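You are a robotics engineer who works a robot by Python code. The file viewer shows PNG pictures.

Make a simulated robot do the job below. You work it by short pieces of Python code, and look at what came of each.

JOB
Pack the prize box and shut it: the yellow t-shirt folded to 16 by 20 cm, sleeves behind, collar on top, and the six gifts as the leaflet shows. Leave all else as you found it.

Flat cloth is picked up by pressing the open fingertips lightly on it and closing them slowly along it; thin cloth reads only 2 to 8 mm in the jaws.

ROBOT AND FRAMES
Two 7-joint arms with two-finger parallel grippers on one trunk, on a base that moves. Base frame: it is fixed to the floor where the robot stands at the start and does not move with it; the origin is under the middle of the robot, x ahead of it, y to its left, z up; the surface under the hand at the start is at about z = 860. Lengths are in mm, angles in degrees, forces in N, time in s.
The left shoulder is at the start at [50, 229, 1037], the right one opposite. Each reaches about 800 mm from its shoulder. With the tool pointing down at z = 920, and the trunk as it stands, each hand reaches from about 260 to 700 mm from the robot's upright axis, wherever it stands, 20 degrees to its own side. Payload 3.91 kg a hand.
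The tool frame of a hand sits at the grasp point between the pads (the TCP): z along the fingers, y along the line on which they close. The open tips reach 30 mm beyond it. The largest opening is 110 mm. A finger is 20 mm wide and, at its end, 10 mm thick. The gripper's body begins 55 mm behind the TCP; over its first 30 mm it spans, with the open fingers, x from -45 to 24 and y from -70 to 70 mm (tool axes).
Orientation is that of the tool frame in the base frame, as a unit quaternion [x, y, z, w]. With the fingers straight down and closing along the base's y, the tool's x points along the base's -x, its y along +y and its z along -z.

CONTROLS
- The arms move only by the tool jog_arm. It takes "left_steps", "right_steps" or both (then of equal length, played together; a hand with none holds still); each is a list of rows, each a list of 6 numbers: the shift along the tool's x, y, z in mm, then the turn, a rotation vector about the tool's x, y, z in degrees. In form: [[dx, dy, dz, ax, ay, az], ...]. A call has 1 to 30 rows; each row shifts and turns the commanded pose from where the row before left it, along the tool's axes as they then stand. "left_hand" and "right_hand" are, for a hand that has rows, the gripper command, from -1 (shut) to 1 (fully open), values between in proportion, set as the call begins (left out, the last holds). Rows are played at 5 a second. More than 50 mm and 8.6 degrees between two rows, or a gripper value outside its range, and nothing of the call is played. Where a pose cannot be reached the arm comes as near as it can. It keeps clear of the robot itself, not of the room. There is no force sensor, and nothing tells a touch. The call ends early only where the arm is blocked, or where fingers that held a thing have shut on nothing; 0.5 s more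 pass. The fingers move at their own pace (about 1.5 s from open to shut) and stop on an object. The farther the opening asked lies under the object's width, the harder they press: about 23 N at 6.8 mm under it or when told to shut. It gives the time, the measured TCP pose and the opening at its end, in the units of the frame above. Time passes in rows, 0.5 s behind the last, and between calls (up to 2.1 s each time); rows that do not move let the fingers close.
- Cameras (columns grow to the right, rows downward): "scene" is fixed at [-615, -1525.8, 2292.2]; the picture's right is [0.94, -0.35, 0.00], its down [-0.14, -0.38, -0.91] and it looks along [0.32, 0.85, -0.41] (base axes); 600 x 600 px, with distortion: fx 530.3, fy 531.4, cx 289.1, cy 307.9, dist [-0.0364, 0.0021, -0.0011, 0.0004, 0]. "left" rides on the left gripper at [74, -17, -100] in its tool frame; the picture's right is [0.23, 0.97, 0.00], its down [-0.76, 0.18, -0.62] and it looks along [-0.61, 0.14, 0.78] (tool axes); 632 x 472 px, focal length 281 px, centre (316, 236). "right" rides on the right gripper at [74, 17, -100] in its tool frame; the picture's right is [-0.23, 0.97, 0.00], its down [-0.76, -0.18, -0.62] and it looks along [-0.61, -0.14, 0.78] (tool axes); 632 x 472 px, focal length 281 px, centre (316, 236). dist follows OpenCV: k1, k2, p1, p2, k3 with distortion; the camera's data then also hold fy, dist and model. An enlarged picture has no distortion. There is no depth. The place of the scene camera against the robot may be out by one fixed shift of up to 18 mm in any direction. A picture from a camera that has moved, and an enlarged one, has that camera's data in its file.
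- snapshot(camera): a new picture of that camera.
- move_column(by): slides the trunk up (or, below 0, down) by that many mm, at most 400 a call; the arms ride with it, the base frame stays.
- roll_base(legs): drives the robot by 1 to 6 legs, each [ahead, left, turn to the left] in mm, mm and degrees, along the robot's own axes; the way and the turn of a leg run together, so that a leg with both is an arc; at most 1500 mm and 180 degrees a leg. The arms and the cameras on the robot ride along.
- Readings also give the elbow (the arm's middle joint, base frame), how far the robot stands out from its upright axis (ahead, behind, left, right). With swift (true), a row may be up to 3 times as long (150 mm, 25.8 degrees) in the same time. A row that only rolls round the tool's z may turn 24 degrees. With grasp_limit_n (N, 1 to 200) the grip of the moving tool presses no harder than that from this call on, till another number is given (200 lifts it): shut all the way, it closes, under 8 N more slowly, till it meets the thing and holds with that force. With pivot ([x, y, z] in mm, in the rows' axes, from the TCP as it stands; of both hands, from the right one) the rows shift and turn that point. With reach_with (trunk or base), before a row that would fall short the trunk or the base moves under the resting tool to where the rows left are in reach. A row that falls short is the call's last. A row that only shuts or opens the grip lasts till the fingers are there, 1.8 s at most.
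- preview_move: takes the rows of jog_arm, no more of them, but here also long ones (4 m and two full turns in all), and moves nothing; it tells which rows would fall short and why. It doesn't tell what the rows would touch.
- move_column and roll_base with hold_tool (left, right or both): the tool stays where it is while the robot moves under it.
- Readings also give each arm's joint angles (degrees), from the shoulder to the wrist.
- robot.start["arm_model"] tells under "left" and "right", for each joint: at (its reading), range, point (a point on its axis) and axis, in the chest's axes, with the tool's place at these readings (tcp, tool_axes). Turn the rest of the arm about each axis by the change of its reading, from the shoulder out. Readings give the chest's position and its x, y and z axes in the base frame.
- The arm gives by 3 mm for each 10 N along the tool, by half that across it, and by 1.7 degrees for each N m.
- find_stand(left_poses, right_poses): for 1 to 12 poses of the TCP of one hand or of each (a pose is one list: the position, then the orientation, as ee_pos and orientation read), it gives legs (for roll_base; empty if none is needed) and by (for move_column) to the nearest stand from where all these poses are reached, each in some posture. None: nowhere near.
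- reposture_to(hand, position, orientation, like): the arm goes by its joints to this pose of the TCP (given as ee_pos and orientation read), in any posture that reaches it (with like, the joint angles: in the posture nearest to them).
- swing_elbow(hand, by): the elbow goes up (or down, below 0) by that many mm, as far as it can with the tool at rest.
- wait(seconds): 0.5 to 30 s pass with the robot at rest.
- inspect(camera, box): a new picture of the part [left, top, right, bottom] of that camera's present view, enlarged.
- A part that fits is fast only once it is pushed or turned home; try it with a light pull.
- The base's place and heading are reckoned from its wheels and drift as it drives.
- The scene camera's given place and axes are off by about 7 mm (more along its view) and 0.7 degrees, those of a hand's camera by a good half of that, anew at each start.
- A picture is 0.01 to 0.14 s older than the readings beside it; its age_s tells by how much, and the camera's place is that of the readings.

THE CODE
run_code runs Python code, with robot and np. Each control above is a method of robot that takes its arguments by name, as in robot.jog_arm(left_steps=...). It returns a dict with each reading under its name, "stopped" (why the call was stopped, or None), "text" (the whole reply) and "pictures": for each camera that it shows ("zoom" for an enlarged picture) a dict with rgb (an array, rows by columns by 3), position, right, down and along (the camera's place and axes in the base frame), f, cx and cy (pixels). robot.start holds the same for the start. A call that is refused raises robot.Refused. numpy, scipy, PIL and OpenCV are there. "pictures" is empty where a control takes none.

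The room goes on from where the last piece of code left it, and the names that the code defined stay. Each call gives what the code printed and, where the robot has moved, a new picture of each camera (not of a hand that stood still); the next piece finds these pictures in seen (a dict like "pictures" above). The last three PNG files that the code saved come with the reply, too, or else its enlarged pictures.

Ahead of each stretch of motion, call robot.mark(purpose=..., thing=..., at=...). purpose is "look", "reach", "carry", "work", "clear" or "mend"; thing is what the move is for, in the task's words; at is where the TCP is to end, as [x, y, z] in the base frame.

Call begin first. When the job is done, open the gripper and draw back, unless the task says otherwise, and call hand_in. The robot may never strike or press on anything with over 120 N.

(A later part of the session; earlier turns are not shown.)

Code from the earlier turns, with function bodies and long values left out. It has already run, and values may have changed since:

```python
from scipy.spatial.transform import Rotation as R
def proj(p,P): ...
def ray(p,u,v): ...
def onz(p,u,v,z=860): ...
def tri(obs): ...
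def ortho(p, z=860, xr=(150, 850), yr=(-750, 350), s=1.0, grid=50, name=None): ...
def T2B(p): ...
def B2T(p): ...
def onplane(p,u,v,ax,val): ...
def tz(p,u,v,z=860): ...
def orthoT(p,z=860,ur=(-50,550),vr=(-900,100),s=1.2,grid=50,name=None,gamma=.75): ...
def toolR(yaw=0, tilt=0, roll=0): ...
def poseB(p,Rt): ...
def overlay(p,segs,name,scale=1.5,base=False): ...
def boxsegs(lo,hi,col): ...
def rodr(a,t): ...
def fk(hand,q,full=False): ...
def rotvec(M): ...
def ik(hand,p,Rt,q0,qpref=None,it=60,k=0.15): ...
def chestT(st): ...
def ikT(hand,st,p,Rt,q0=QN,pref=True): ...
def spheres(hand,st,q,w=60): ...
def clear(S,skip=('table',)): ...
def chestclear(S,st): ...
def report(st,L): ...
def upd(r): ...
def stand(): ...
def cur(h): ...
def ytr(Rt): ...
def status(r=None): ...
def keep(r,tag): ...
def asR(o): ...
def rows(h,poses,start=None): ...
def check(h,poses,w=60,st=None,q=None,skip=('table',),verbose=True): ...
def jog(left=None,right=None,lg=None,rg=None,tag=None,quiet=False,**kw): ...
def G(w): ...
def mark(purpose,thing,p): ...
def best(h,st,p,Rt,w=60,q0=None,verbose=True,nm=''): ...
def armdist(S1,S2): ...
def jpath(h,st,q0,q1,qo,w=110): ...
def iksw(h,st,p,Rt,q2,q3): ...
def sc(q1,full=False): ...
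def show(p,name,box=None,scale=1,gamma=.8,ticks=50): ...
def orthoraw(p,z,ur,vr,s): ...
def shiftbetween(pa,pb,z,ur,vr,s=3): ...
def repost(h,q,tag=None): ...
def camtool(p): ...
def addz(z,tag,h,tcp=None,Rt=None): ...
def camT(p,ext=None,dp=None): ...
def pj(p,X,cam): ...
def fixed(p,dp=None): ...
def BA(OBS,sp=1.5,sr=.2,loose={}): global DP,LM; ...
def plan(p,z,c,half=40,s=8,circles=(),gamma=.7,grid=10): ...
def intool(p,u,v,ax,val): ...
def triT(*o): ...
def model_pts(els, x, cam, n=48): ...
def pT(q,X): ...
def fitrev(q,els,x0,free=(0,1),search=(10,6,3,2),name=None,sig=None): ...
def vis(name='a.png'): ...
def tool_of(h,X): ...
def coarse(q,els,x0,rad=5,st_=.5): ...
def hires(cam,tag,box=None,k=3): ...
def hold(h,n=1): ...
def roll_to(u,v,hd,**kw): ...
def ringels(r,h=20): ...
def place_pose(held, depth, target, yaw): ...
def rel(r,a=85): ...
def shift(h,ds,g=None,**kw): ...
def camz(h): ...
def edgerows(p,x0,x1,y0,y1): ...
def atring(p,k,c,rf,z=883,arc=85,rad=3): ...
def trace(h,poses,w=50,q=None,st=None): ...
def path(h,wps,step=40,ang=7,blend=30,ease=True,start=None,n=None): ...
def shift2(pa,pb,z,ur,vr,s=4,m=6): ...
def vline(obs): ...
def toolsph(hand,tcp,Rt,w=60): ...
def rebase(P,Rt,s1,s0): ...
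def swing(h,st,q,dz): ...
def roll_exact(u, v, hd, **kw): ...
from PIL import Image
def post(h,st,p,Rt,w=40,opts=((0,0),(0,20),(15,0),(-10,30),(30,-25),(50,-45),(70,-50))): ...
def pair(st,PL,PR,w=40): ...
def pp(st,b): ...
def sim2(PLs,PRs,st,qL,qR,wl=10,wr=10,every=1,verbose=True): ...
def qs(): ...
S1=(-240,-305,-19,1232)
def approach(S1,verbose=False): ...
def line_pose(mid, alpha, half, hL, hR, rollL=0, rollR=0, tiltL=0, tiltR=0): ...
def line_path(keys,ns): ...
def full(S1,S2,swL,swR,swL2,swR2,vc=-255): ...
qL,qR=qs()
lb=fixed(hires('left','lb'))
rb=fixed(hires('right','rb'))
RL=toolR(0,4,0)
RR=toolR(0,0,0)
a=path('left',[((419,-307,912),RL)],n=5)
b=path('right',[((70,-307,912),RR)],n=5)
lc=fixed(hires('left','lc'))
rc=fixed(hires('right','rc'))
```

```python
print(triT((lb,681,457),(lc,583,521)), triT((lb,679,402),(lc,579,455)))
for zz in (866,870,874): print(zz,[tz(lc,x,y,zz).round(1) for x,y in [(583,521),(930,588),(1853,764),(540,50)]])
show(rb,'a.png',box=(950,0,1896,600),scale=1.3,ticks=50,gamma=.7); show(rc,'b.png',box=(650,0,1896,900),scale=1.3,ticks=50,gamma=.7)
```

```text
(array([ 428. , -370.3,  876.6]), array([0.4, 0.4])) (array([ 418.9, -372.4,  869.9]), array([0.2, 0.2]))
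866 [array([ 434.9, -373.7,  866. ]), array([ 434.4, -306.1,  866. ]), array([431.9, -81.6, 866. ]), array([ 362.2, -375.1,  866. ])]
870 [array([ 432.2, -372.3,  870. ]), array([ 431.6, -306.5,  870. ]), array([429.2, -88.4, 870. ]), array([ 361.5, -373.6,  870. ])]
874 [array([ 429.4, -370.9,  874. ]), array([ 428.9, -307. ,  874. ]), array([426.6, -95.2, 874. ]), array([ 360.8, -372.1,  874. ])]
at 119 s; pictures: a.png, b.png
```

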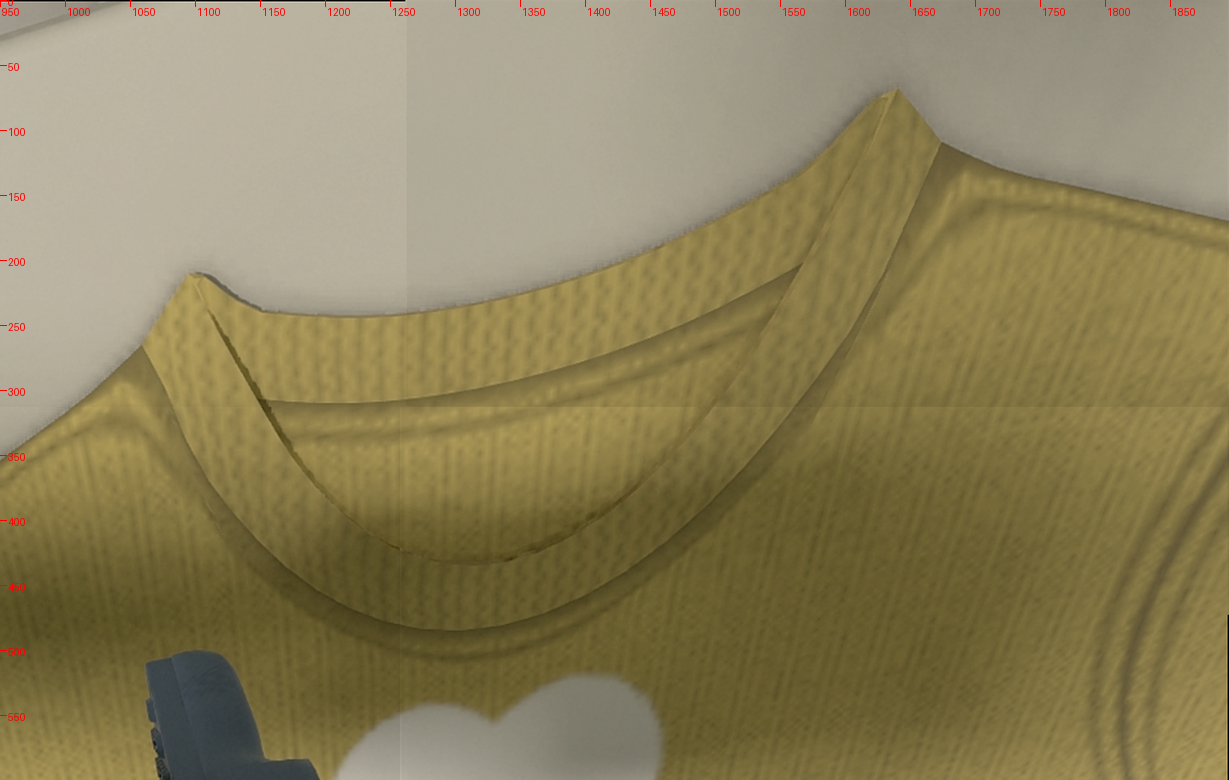

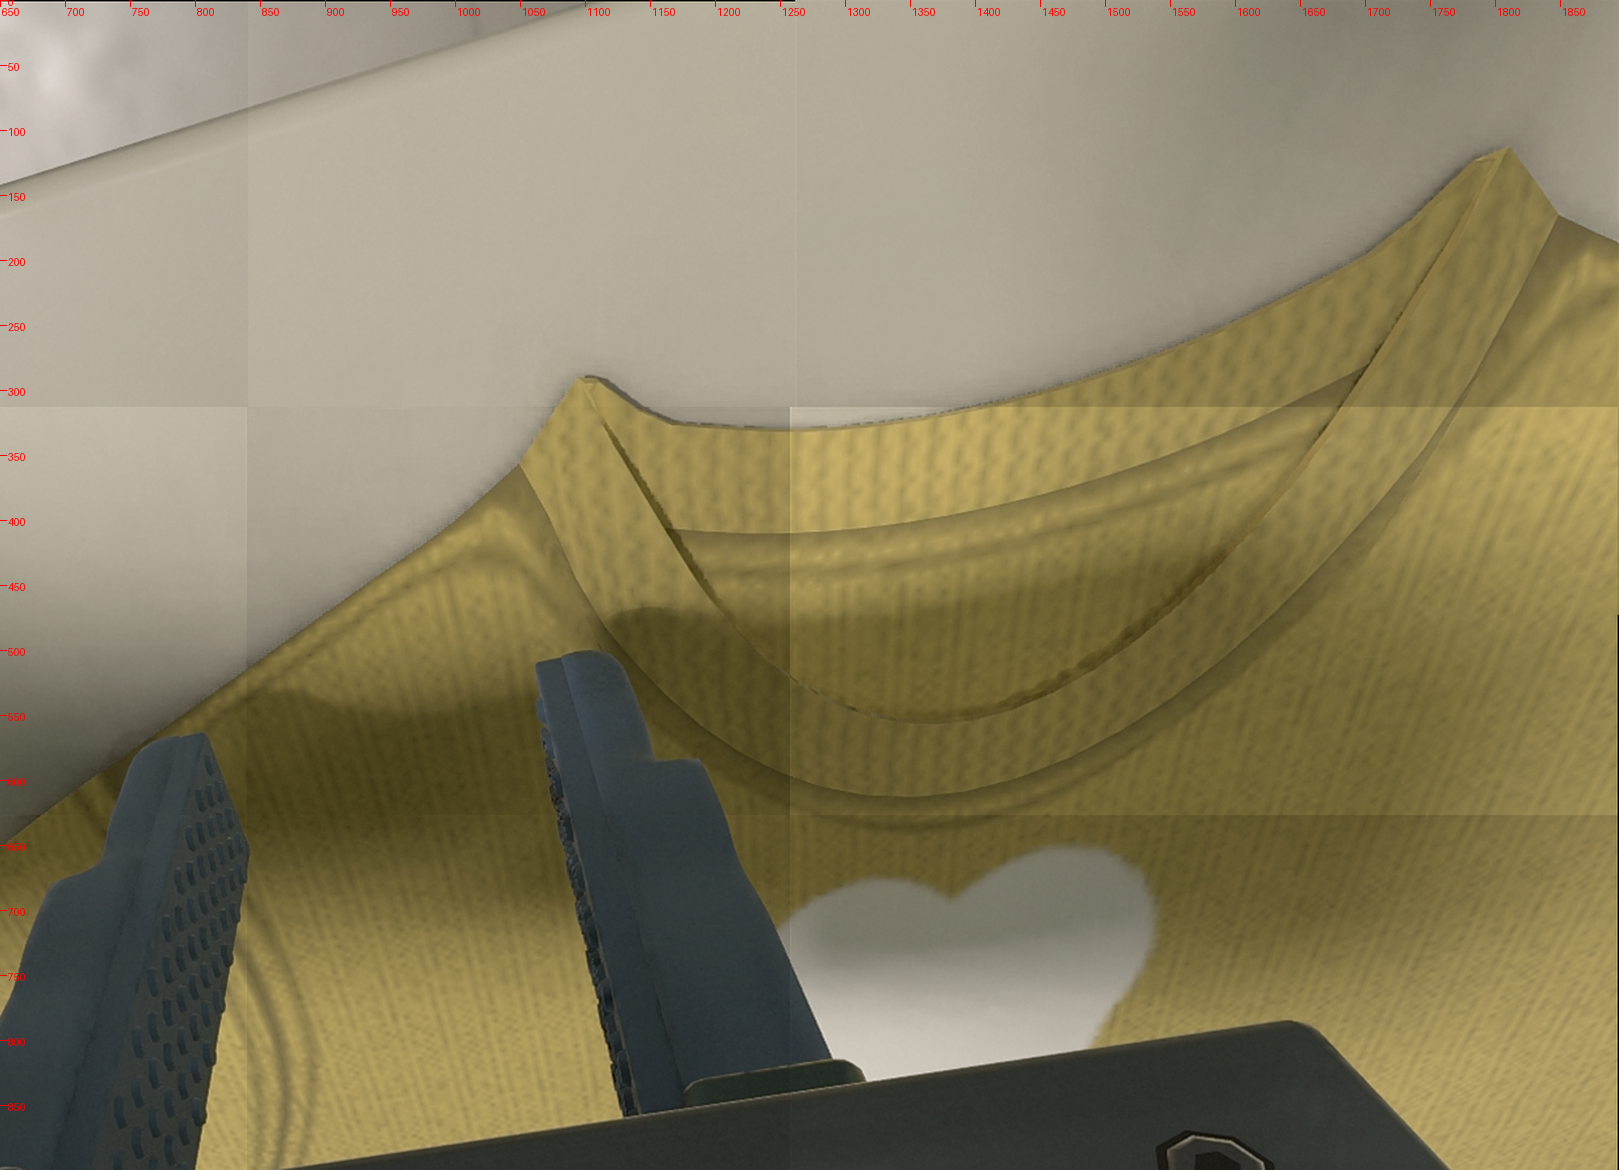

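```python
print(triT((rb,1059,265),(rc,1050,356)),triT((rb,1673,109),(rc,1848,165)))
def shift2h(dl,dr,**kw):
    pl,Rl=cur('left'); pr,Rr=cur('right'); A=[];B=[]
    for d in dl: pl=pl+np.array(d,float); A.append((pl,Rl))
    for d in dr: pr=pr+np.array(d,float); B.append((pr,Rr))
    return jog(left=A,right=B,**kw)
CZ={'left':cur('left')[0][2]-14,'right':cur('right')[0][2]-18}
r=shift2h([(-1,1.5,-7),(0,0,-4),(0,0,-3)],[(1,0,-10),(0,0,-5),(0,0,-3)])
print(CZ)
```

```text
(array([  45.7, -282.7,  852.3]), array([0.1, 0.1])) (array([  42.9, -164.5,  859.7]), array([0.2, 0.2]))
left [ 418.2 -305.8  898.4] ytr [0.2 4.1 0.1] w 42.1 q [ 60  14 -45  45  42 -89  37] elbow [ 157. -136. 1092.]
right [  70.8 -307.4  894.2] ytr [0.1 0.3 0.2] w 41.6 q [ 56  -1 -88  97  57 -96  77] elbow [ -15. -596. 1061.]
stand [-240.7 -304.9  -18.9 1231.3] t 120.2
{'left': np.float64(898.1), 'right': np.float64(894.1)}
at 120 s; pictures: scene, right, left
```

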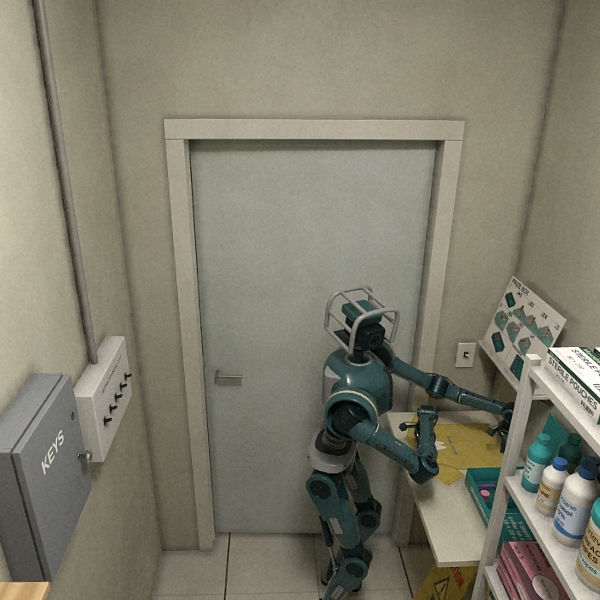

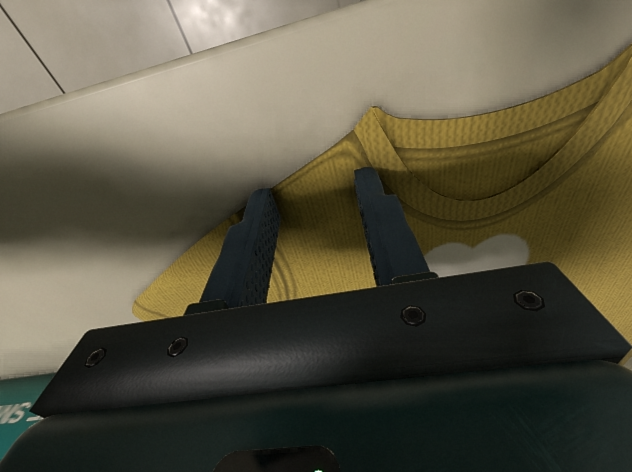

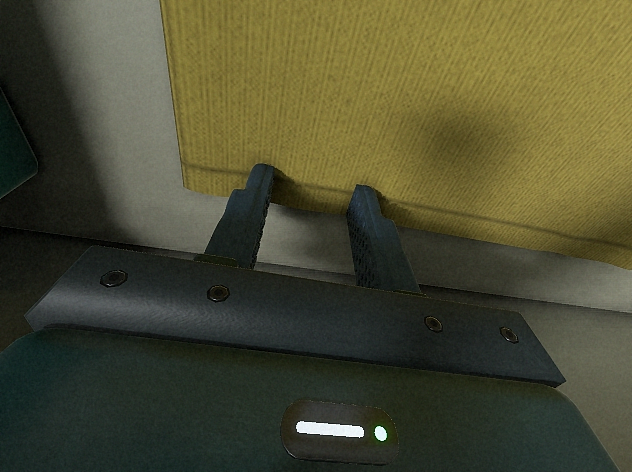

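```python
r=shift2h([(0,0,-2),(0,0,-1.5)],[(2,0,-2.5),(0,0,-2.5)]); CZ['left']-=3.5; CZ['right']-=5; print(CZ)
```

```text
left [ 418.  -305.8  897.8] ytr [ 0.2  4.1 -0. ] w 42.1 q [ 60  14 -45  44  41 -88  37] elbow [ 157. -136. 1092.]
right [  71.8 -306.3  893.5] ytr [ 0.1 -0.   0.2] w 41.4 q [ 56  -2 -88  96  57 -96  76] elbow [ -14. -594. 1061.]
stand [-241.8 -305.2  -18.9 1231.5] t 121.0
{'left': np.float64(894.6), 'right': np.float64(889.1)}
at 121 s; pictures: scene
```

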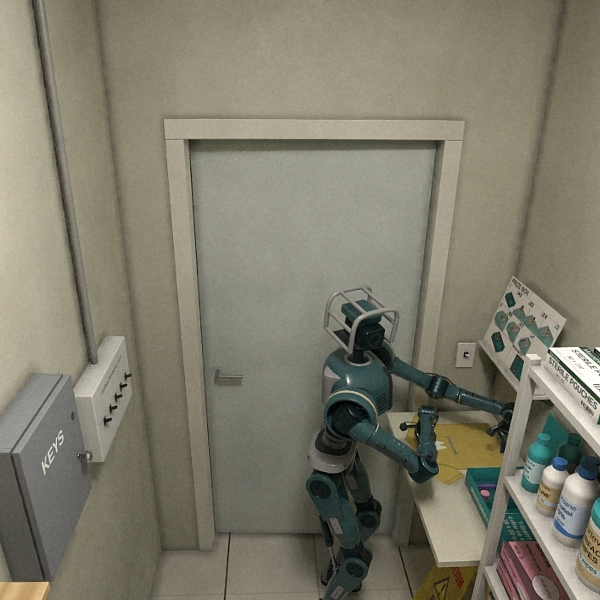

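```python
mark('work','yellow t-shirt',(418,-306,898))
r=shift2h([(0,0,1.2)]+[(0,0,0)]*9,[(0,0,2.4)]+[(0,0,0)]*9,lg=-1,rg=-1,grasp_limit_n=7)
ld=fixed(hires('left','ld')); rd=fixed(hires('right','rd'))
show(ld,'a.png',box=(500,250,1400,850),scale=1.5,ticks=50,gamma=.65); show(rd,'b.png',box=(500,250,1400,900),scale=1.5,ticks=50,gamma=.65)
```

```text
left [ 417.7 -306.   897.8] ytr [-0.2  4.1  0.2] w 4.4 q [ 60  14 -45  45  41 -89  37] elbow [ 157. -136. 1091.]
right [  72.3 -306.1  893.7] ytr [0.2 0.3 0.3] w 5.1 q [ 56  -2 -88  96  57 -96  76] elbow [ -14. -594. 1061.]
stand [-241.3 -305.3  -18.9 1231.2] t 123.8
at 124 s; pictures: scene, right, left, a.png, b.png
```

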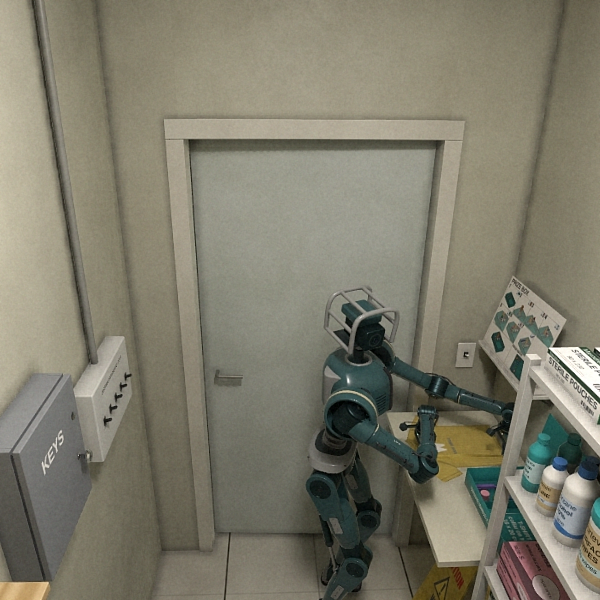

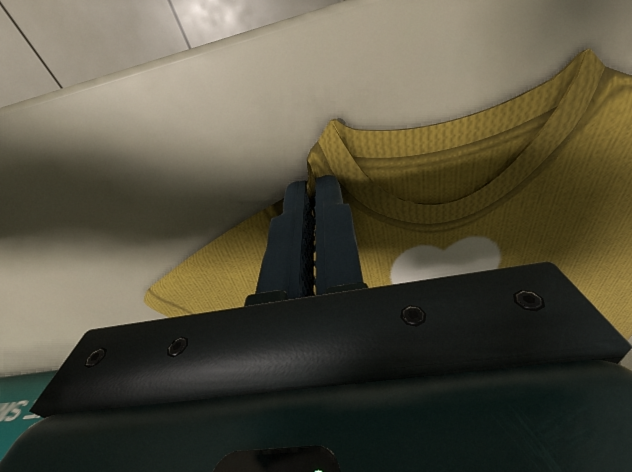

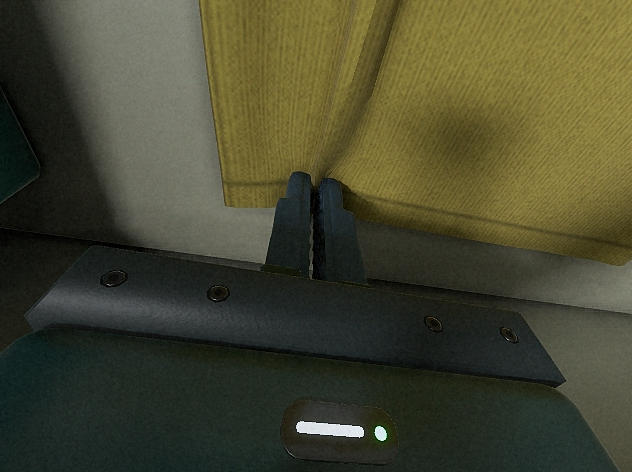

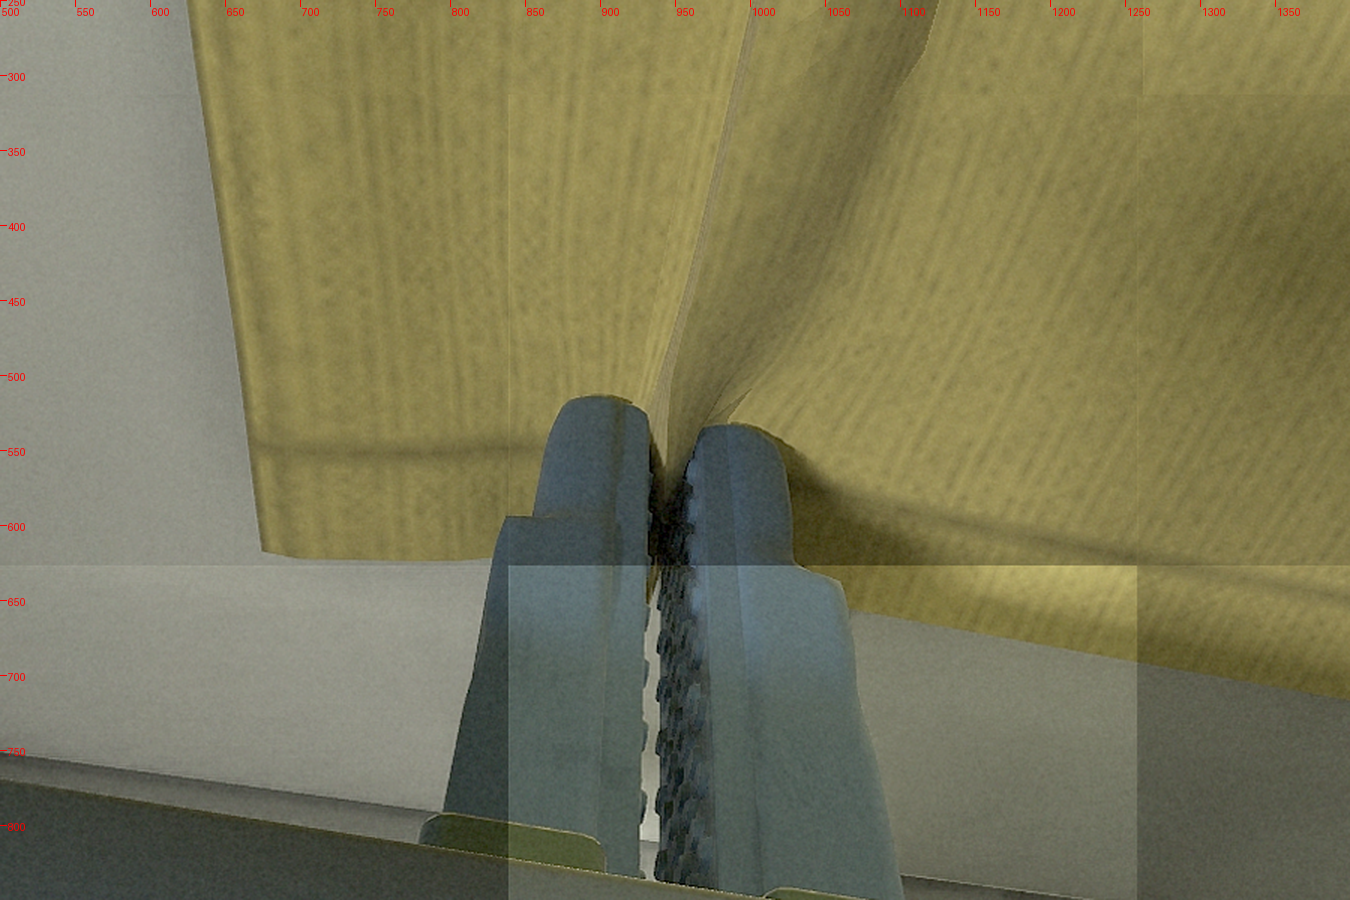

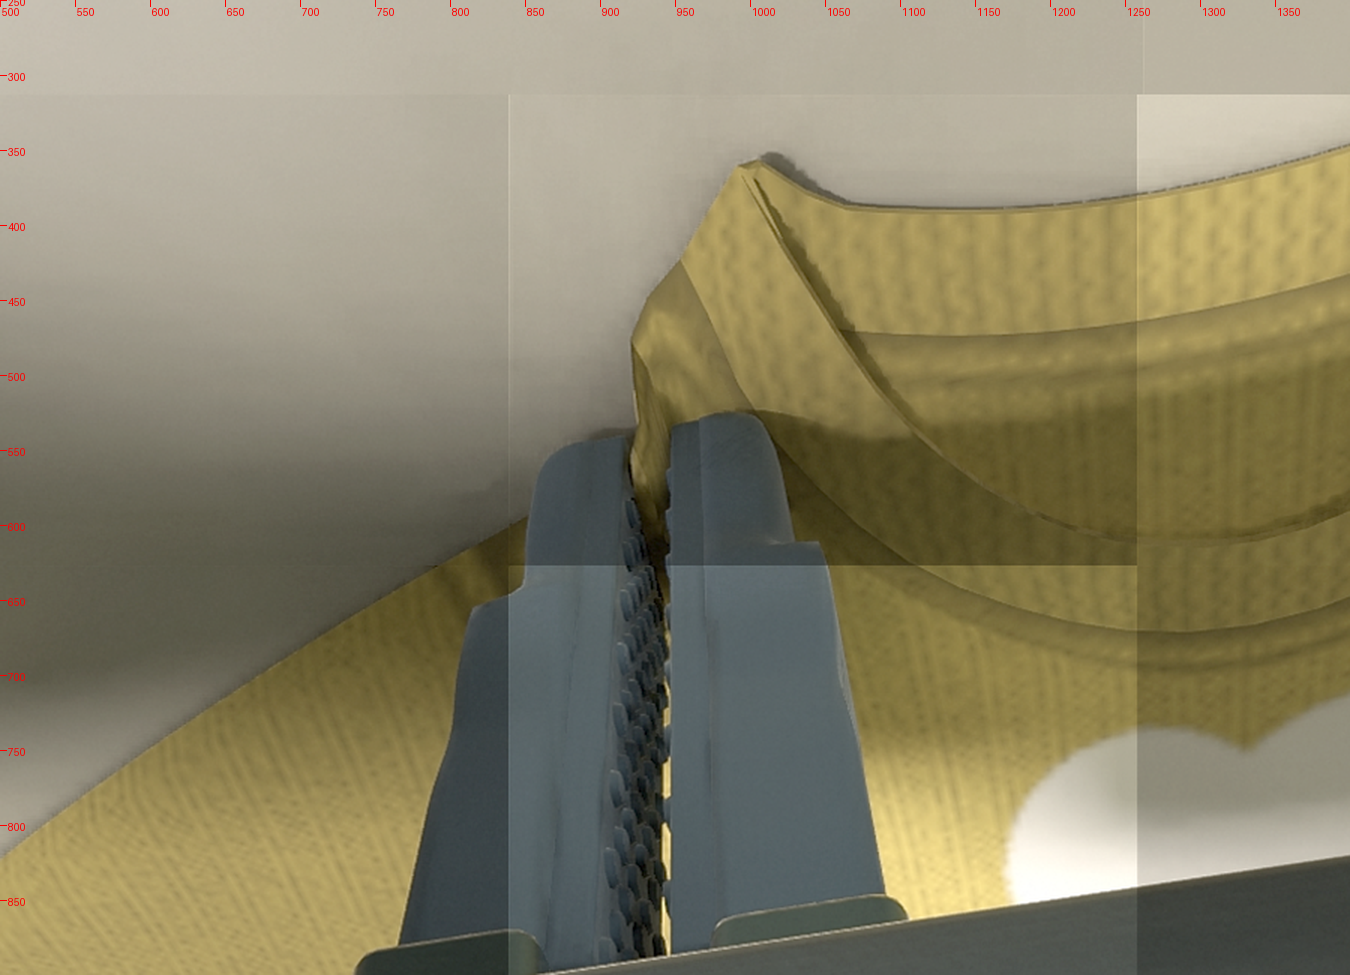

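```python
H=173.7
def lp(mid,alpha,hL,hR,rollL=0,rollR=0,tiltL=0,tiltR=0): return (mid[0],mid[1],alpha,H,hL,hR,rollL,rollR,tiltL,tiltR)
k0=lp((246,-306),0,2.8,-1.3,0,0,4,0); k1=lp((244,-306),0,52,50,0,0,8,4)
a,b=line_path([k0,k1],[4])
a=[cur('left')]+a; b=[cur('right')]+b
r=jog(left=a,right=b,lg=-1,rg=-1,grasp_limit_n=20)
le=fixed(hires('left','le')); re_=fixed(hires('right','re'))
show(le,'a.png',ticks=100,gamma=.65,scale=.75)
z=robot.inspect(camera='scene',box=[385,385,525,505])['pictures']['zoom']
Image.fromarray(z['rgb']).resize((1200,int(1200*z['rgb'].shape[0]/z['rgb'].shape[1])),Image.LANCZOS).save('b.png')
```

```text
left [ 414.2 -305.3  945.2] ytr [ 0.2  7.7 -0.1] w 4.1 q [ 60  18 -44  57  41 -94  42] elbow [ 160. -115. 1094.]
right [  68.8 -307.1  942.3] ytr [-0.4  3.5 -0.3] w 3.7 q [  62   -2  -86  103   60 -100   82] elbow [   1. -597. 1087.]
stand [-240.2 -305.2  -18.9 1231.9] t 125.5
at 126 s; pictures: scene, right, left, a.png, b.png
```

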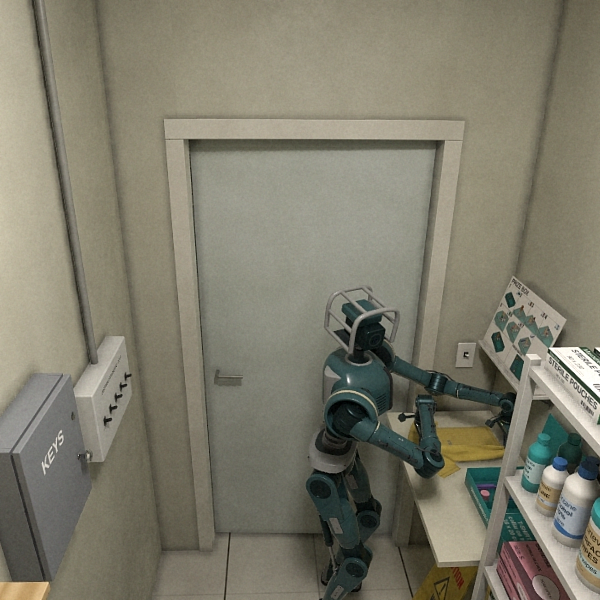

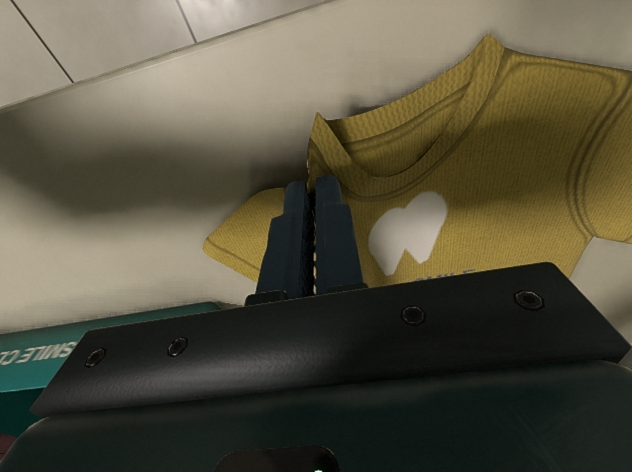

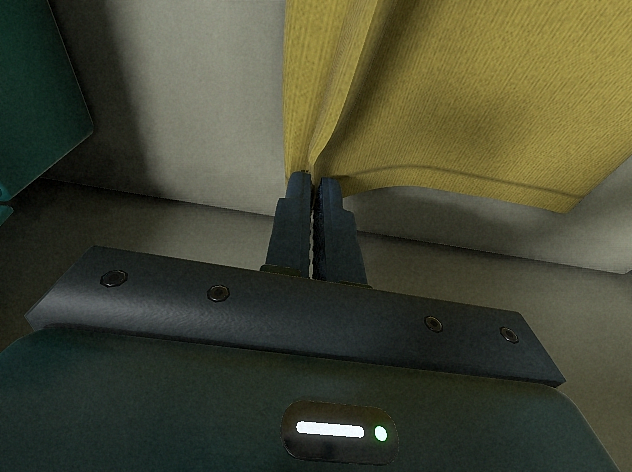

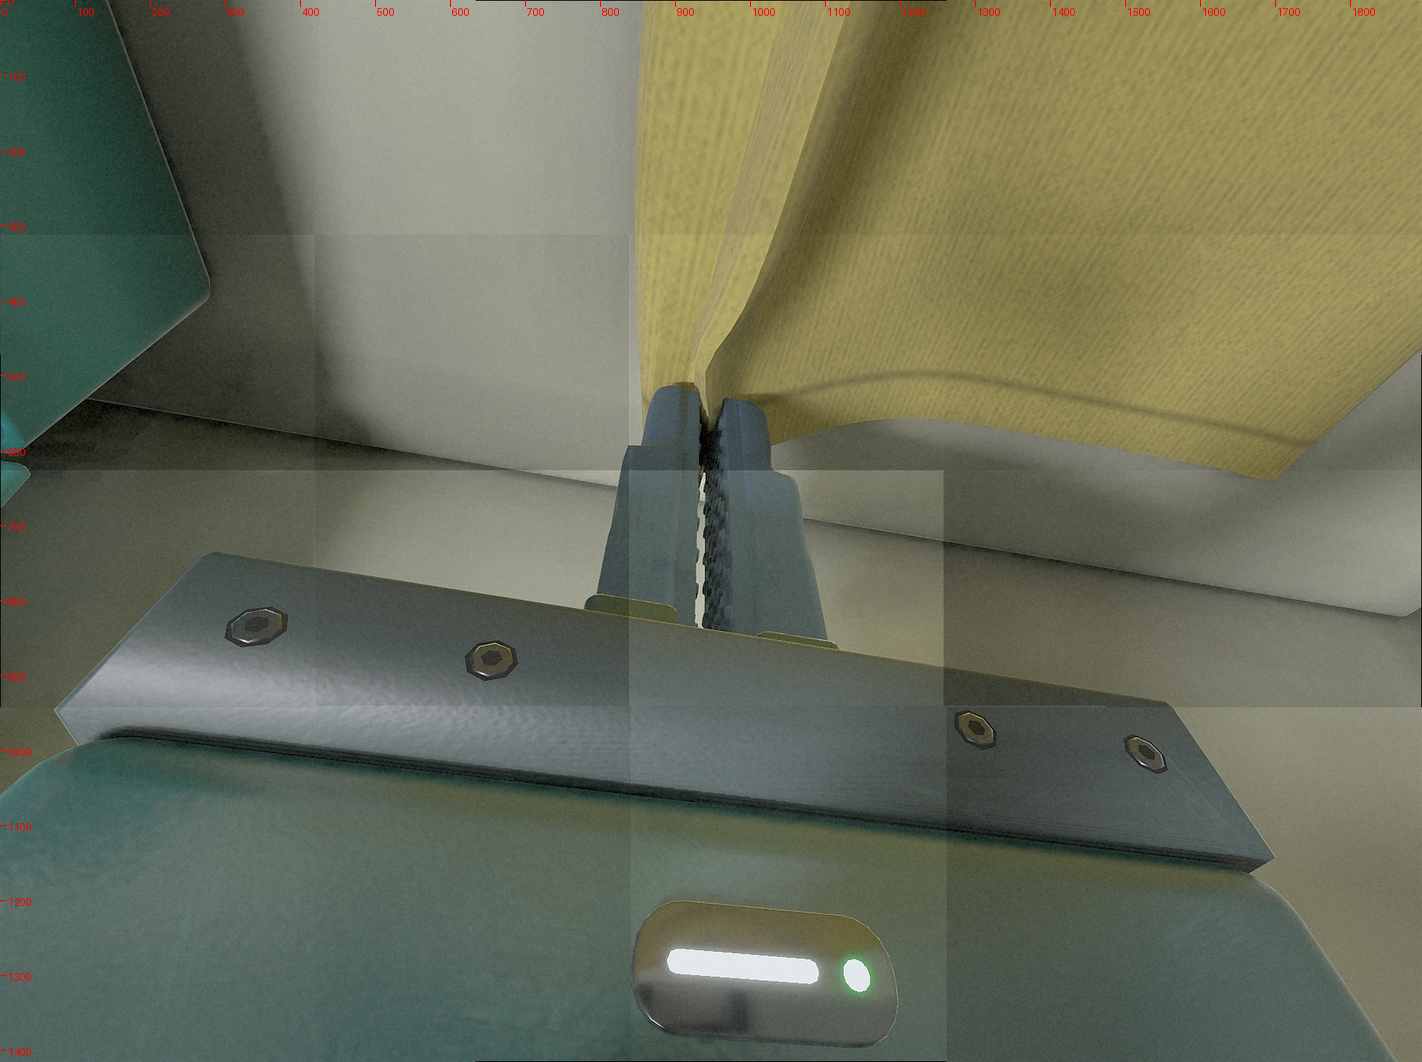

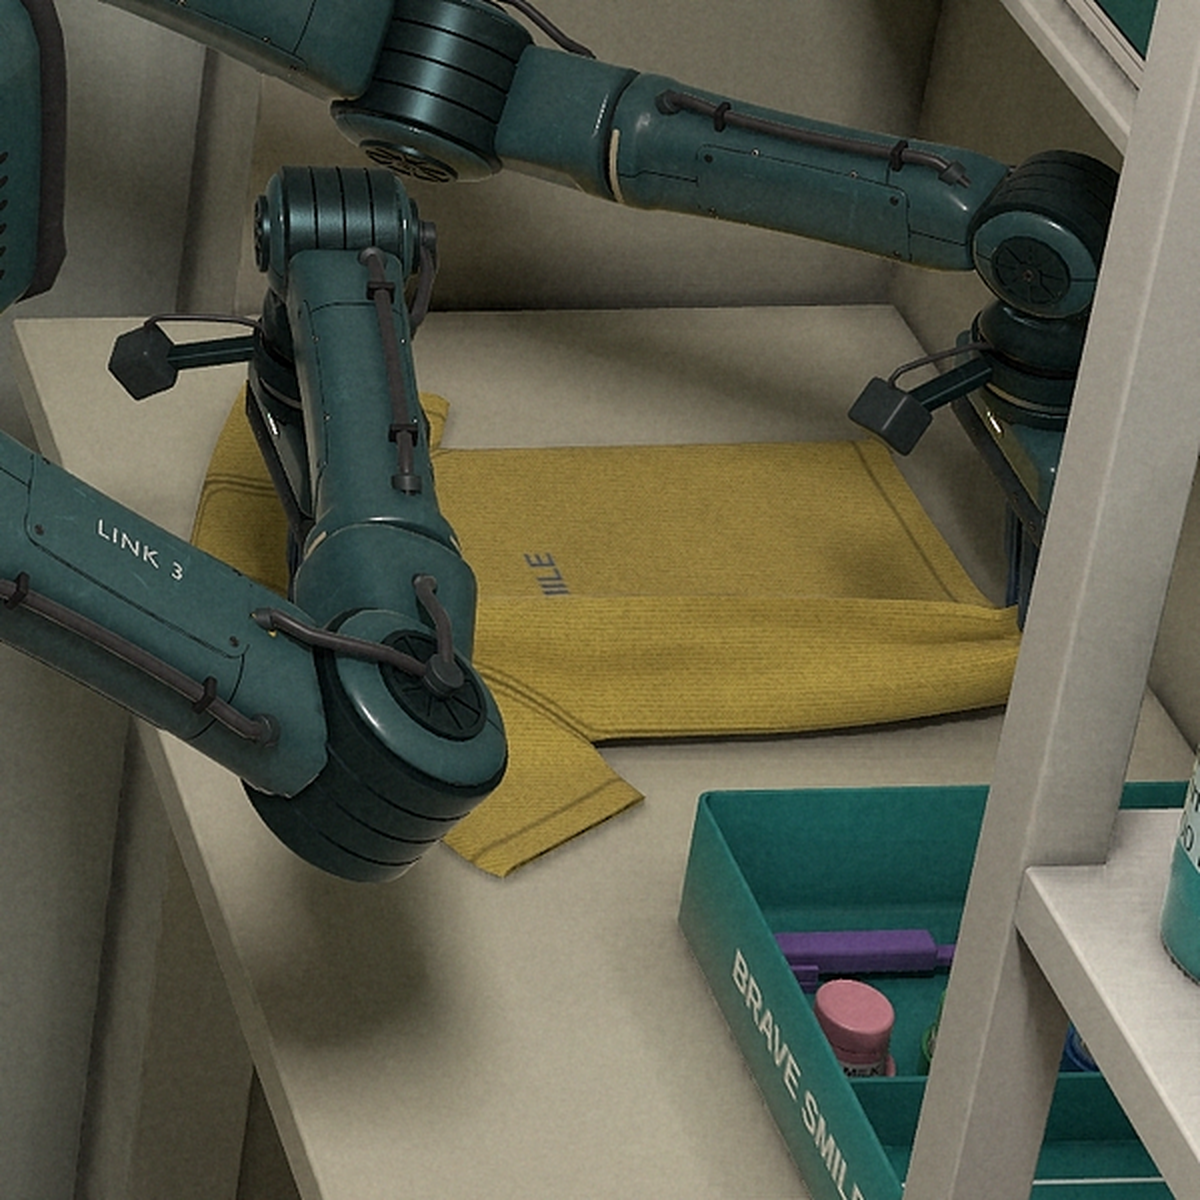

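```python
def tips():
    out=[]
    for h in ('left','right'):
        p,Rt=cur(h); out.append(p+30*Rt[:,2])
    return out
def keynow(st=None):
    L=cur('left');Rr=cur('right')
    if st is not None: L=rebase(*L,stand(),st); Rr=rebase(*Rr,stand(),st)
    tl=L[0]+30*L[1][:,2]; tr=Rr[0]+30*Rr[1][:,2]; m=(tl+tr)/2; al=np.degrees(np.arctan2(*(tl-tr)[1::-1]))
    out=[]
    for _,Rt in (L,Rr):
        z=R.from_euler('z',-al,degrees=True).apply(Rt[:,2]); out.append((np.degrees(np.arctan2(z[1],-z[2])),np.degrees(np.arcsin(z[0]))))
    return np.array([m[0],m[1],al,np.linalg.norm((tl-tr)[:2])/2,tl[2]-865,tr[2]-865,out[0][0],out[1][0],out[0][1],out[1][1]])
print(keynow().round(1))
S2=(-380,-405,6,1232)
qL,qR=qs()
for t in np.linspace(0,1,5):
    st=tuple(np.array(stand())*(1-t)+np.array(S2)*t); SL=spheres('left',st,qL,10); SR=spheres('right',st,qR,10); print(clear(SL),clear(SR),SL[4,:3].round(),SR[4,:3].round())
k2=keynow(S2); print(k2.round())
k2b=lp((125,-270),50,125,115,-25,-18,8,22)
k3=lp((180,-262),75,255,250,-58,-55,5,15); k4=lp((215,-257),90,320,320,-68,-68,4,5); k5=lp((60,-257),90,160,160,-50,-50,4,5); k6=lp((195,-257),90,5,5,-8,-8,4,0)
a2,b2=line_path([k2,k2b,k3,k4,k5,k6],[3,3,2,3,3]); _=sim2(a2,b2,S2,qL,qR)
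```

```text
[ 244.4 -306.3    0.3  173.8   50.5   47.4   -0.2   -0.4    7.7    3.5]
(42, 'back', 14) (174, 'box', 13) [ 159. -115. 1093.] [   1. -597. 1087.]
(47, 'frame', 4) (194, 'box', 4) [ 101.  -98. 1093.] [  -4. -595. 1087.]
(61, 'frame', 4) (200, 'box', 4) [  39.  -83. 1093.] [ -12. -588. 1087.]
(75, 'door', 4) (210, 'box', 4) [ -28.  -72. 1093.] [ -23. -580. 1087.]
(67, 'door', 4) (223, 'box', 4) [ -98.  -64. 1093.] [ -38. -568. 1087.]
[  60. -202.   25.  174.   51.   47.   -0.   -0.    8.    4.]
0 L [ 221 -127  970] [ 59  19 -38  61  43 -94  49] [-103  -54 1092] (57, 'door') 185 0 |R [ -69 -320  964] [  67    5  -87  112   58 -102   75] [ -20 -606 1113] (202, 'shelf') 42 0 ad 124
1 L [ 224 -128  994] [ 57  21 -33  67  44 -92  58] [-112  -45 1084] (48, 'door') 188 0 |R [ -36 -364  986] [  73   15  -89  121   54 -101   65] [ -11 -656 1141] (158, 'shelf') 63 0 ad 176
2 L [ 224 -132 1017] [ 53  22 -29  75  43 -89  68] [-124  -38 1072] (41, 'door') 188 0 |R [   0 -406 1006] [ 77  26 -91 128  49 -94  52] [ -16 -718 1167] (121, 'shelf') 86 0 ad 224
3 L [ 218 -113 1057] [ 49  26 -22  85  44 -86  76] [-144  -20 1061] (23, 'door') 195 0 |R [  35 -416 1049] [ 85  26 -91 127  49 -97  41] [ -10 -717 1207] (116, 'shelf') 99 0 ad 222
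4 L [ 209  -99 1097] [ 45  28 -17  95  42 -82  85] [-163   -9 1049] (12, 'door') 199 0 |R [  72 -425 1091] [ 92  28 -93 126  46 -97  29] [ -11 -724 1241] (114, 'shelf') 110 0 ad 220
5 L [ 200  -90 1136] [ 41  29 -12 104  36 -77  94] [-177   -7 1037] (10, 'door') 197 0 |R [ 110 -431 1132] [ 97  30 -96 125  38 -92  19] [ -18 -738 1265] (112, 'shelf') 124 0 ad 217
6 L [ 193  -86 1166] [ 41  28 -12 108  28 -78 101] [-174  -11 1036] (14, 'door') 193 0 |R [ 148 -433 1164] [101  32 -97 120  35 -87  10] [ -23 -744 1281] (113, 'shelf') 146 0 ad 209
7 L [ 187  -85 1196] [ 42  26 -13 112  19 -80 108] [-166  -19 1038] (22, 'door') 188 0 |R [ 187 -433 1196] [103  32 -98 114  31 -80   4] [ -26 -747 1291] (115, 'shelf') 168 0 ad 200
8 L [ 137  -85 1146] [ 32  29 -10 122  21 -84 110] [-210   -7 1012] (10, 'door') 189 0 |R [ 137 -433 1146] [100  32 -99 123  32 -86   9] [ -23 -748 1274] (112, 'shelf') 137 0 ad 200
9 L [  87  -85 1095] [ 20  32  -7 130  22 -87 112] [-262    2  992] (1, 'door') 172 0 |R [  87 -433 1095] [  95   31 -101  129   32  -91   16] [ -18 -742 1251] (111, 'shelf') 102 0 ad 200
10 L [  37  -85 1044] [  7  35  -4 136  22 -87 113] [-320    8  981] (-5, 'door') 153 0 |R [  37 -433 1044] [  89   29 -105  134   31  -96   22] [ -13 -730 1222] (112, 'shelf') 64 0 ad 200
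11 L [ 87 -85 998] [ 21  32 -14 118  25 -93 111] [-259    0  991] (3, 'door') 182 0 |R [  87 -432  998] [  87   30 -103  118   44  -81   11] [ -16 -738 1214] (105, 'box') 143 0 ad 197
12 L [139 -85 949] [ 33  26 -22  95  27 -96 106] [-199  -23 1008] (26, 'door') 176 0 |R [ 139 -432  949] [  85   26 -102   97   61  -71   -6] [ -11 -718 1201] (47, 'box') 201 0 ad 193
13 L [191 -85 900] [ 48  18 -28  62  27 -94  98] [-131  -63 1045] (53, 'frame') 162 0 |R [ 191 -431  900] [  80   16 -101   67   79  -69  -29] [  -3 -665 1174] (9, 'box') 194 0 ad 188
at 126 s; pictures: none, as the robot has not moved
```

```python
def drape_sim(S2,swL,swR,verbose=False,vc=-257):
    qL,qR=qs()
    qL=swing('left',S2,qL,swL) if swL else qL; qR=swing('right',S2,qR,swR) if swR else qR
    k2=keynow(S2)
    k2b=lp((135,vc-13),50,125,115,-22,-18,6,22)
    k3=lp((190,vc-5),75,255,250,-52,-55,4,15); k4=lp((220,vc),90,320,320,-62,-68,4,5); k5=lp((65,vc),90,160,160,-40,-45,4,5); k6=lp((195,vc),90,5,5,-8,-8,4,0)
    a2,b2=line_path([k2,k2b,k3,k4,k5,k6],[3,3,2,3,3])
    if verbose: return sim2(a2,b2,S2,qL,qR)
    mv=-1e9;ch=1e9;q6=0;e=0;q6r=0;chr_=1e9
    for (pl,Rl),(pr,Rr) in zip(a2,b2):
        qL,el=ikT('left',S2,pl,Rl,qL,False); qR,er=ikT('right',S2,pr,Rr,qR,False); SL=spheres('left',S2,qL,10); SR=spheres('right',S2,qR,10)
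        mv=max(mv,SL[4,1]); ch=min(ch,chestclear(SL,S2)); chr_=min(chr_,chestclear(SR,S2)); q6=min(q6,qL[5]); q6r=min(q6r,qR[5]); e=max(e,el,er)
    print(S2,swL,swR,'elbow v max',round(mv),'chest',ch,chr_,'q6',round(q6),round(q6r),'err',round(e),'end',qL.round(),qR.round())
for S2 in [(-380,-405,6,1232),(-385,-430,6,1232),(-385,-430,0,1232),(-390,-420,10,1232)]:
    for swL in (0,-20,-35):
        drape_sim(S2,swL,0)
```

```text
(-380, -405, 6, 1232) 0 0 elbow v max 16 chest 164 46 q6 -99 -102 err 0 end [ 48.  18. -29.  62.  28. -94.  99.] [  79.   17. -100.   67.   78.  -70.  -29.]
(-380, -405, 6, 1232) -20 0 elbow v max -71 chest 118 46 q6 -107 -102 err 0 end [ 45.   9. -12.  62.  12. -97.  90.] [  79.   17. -100.   67.   78.  -70.  -29.]
(-380, -405, 6, 1232) -35 0 elbow v max -128 chest 21 46 q6 -110 -102 err 0 end [ 44.  -2.   6.  62.  -8. -97.  79.] [  79.   17. -100.   67.   78.  -70.  -29.]
(-385, -430, 6, 1232) 0 0 elbow v max 3 chest 173 48 q6 -97 -102 err 0 end [ 50.  20. -29.  58.  30. -92.  96.] [ 79.  12. -99.  62.  78. -71. -30.]
(-385, -430, 6, 1232) -20 0 elbow v max -84 chest 131 48 q6 -105 -102 err 0 end [ 47.  11. -12.  58.  13. -95.  88.] [ 79.  12. -99.  62.  78. -71. -30.]
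(-385, -430, 6, 1232) -35 0 elbow v max -145 chest 36 48 q6 -110 -102 err 0 end [ 46.   1.   7.  58.  -7. -96.  77.] [ 79.  12. -99.  62.  78. -71. -30.]
(-385, -430, 0, 1232) 0 0 elbow v max 13 chest 193 47 q6 -97 -101 err 0 end [ 44.  28. -25.  67.  33. -94.  99.] [ 78.   1. -99.  51.  80. -71. -37.]
(-385, -430, 0, 1232) -20 0 elbow v max -80 chest 149 47 q6 -106 -101 err 0 end [ 40.  18.  -7.  67.  15. -99.  89.] [ 78.   1. -99.  51.  80. -71. -37.]
(-385, -430, 0, 1232) -35 0 elbow v max -147 chest 50 47 q6 -112 -101 err 0 end [  41.    5.   12.   67.   -6. -100.   76.] [ 78.   1. -99.  51.  80. -71. -37.]
(-390, -420, 10, 1232) 0 0 elbow v max 1 chest 158 49 q6 -97 -102 err 0 end [ 55.  13. -32.  50.  28. -89.  95.] [ 79.  20. -99.  68.  78. -70. -28.]
(-390, -420, 10, 1232) -20 0 elbow v max -82 chest 116 49 q6 -104 -102 err 0 end [ 52.   6. -15.  50.  12. -91.  88.] [ 79.  20. -99.  68.  78. -70. -28.]
(-390, -420, 10, 1232) -35 0 elbow v max -129 chest 24 49 q6 -107 -102 err 0 end [ 51.  -3.   4.  50.  -7. -92.  79.] [ 79.  20. -99.  68.  78. -70. -28.]
at 126 s; pictures: none, as the robot has not moved
```

```python
mark('work','yellow t-shirt',(195,-257,900))
roll_exact(-385,-425,6)
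upd(robot.swing_elbow(hand='left',by=-20)); status()
S2=stand()
drape_sim(S2,0,0); print(keynow().round(1))
def scene_zoom(box,name,w=1200,g=0.8):
    z=robot.inspect(camera='scene',box=list(box))['pictures']['zoom']; im=np.clip(255*(z['rgb']/255.)**g,0,255).astype('u1')
    Image.fromarray(im).resize((w,int(w*im.shape[0]/im.shape[1])),Image.LANCZOS).save(name); return z
scene_zoom((350,370,520,520),'a.png');
```

```text
left [ 211.6 -149.4  944.4] ytr [25.   7.6 -0.1] w 4.1 q [ 60  18 -44  57  41 -94  42] elbow [-100.  -84. 1094.]
right [-100.7 -295.7  942.4] ytr [24.4  3.5 -0.3] w 3.7 q [  62   -2  -86  103   60 -100   82] elbow [ -41. -588. 1087.]
stand [-382.4 -424.     5.9 1232. ] t 127.6
left [ 210.9 -149.6  945.1] ytr [25.1  7.6 -0.1] w 4.1 q [ 56  12 -30  57  28 -98  36] elbow [-102. -109. 1075.]
right [-101.4 -296.1  942.6] ytr [24.4  3.5 -0.3] w 3.7 q [  62   -2  -86  103   60 -100   82] elbow [ -41. -588. 1087.]
stand [-383.2 -424.7    5.9 1232.2] t 128.5
(np.float64(-383.173380053405), np.float64(-424.6684952035515), np.float64(5.879734989529565), np.float64(1232.2)) 0 0 elbow v max -77 chest 134 48 q6 -105 -102 err 0 end [ 46.  12. -13.  60.  14. -96.  89.] [ 79.  13. -99.  63.  78. -70. -30.]
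[  57.4 -221.7   25.2  173.5   50.4   47.7   -0.1   -0.3    7.6    3.5]
at 129 s; pictures: scene, right, left, a.png
```

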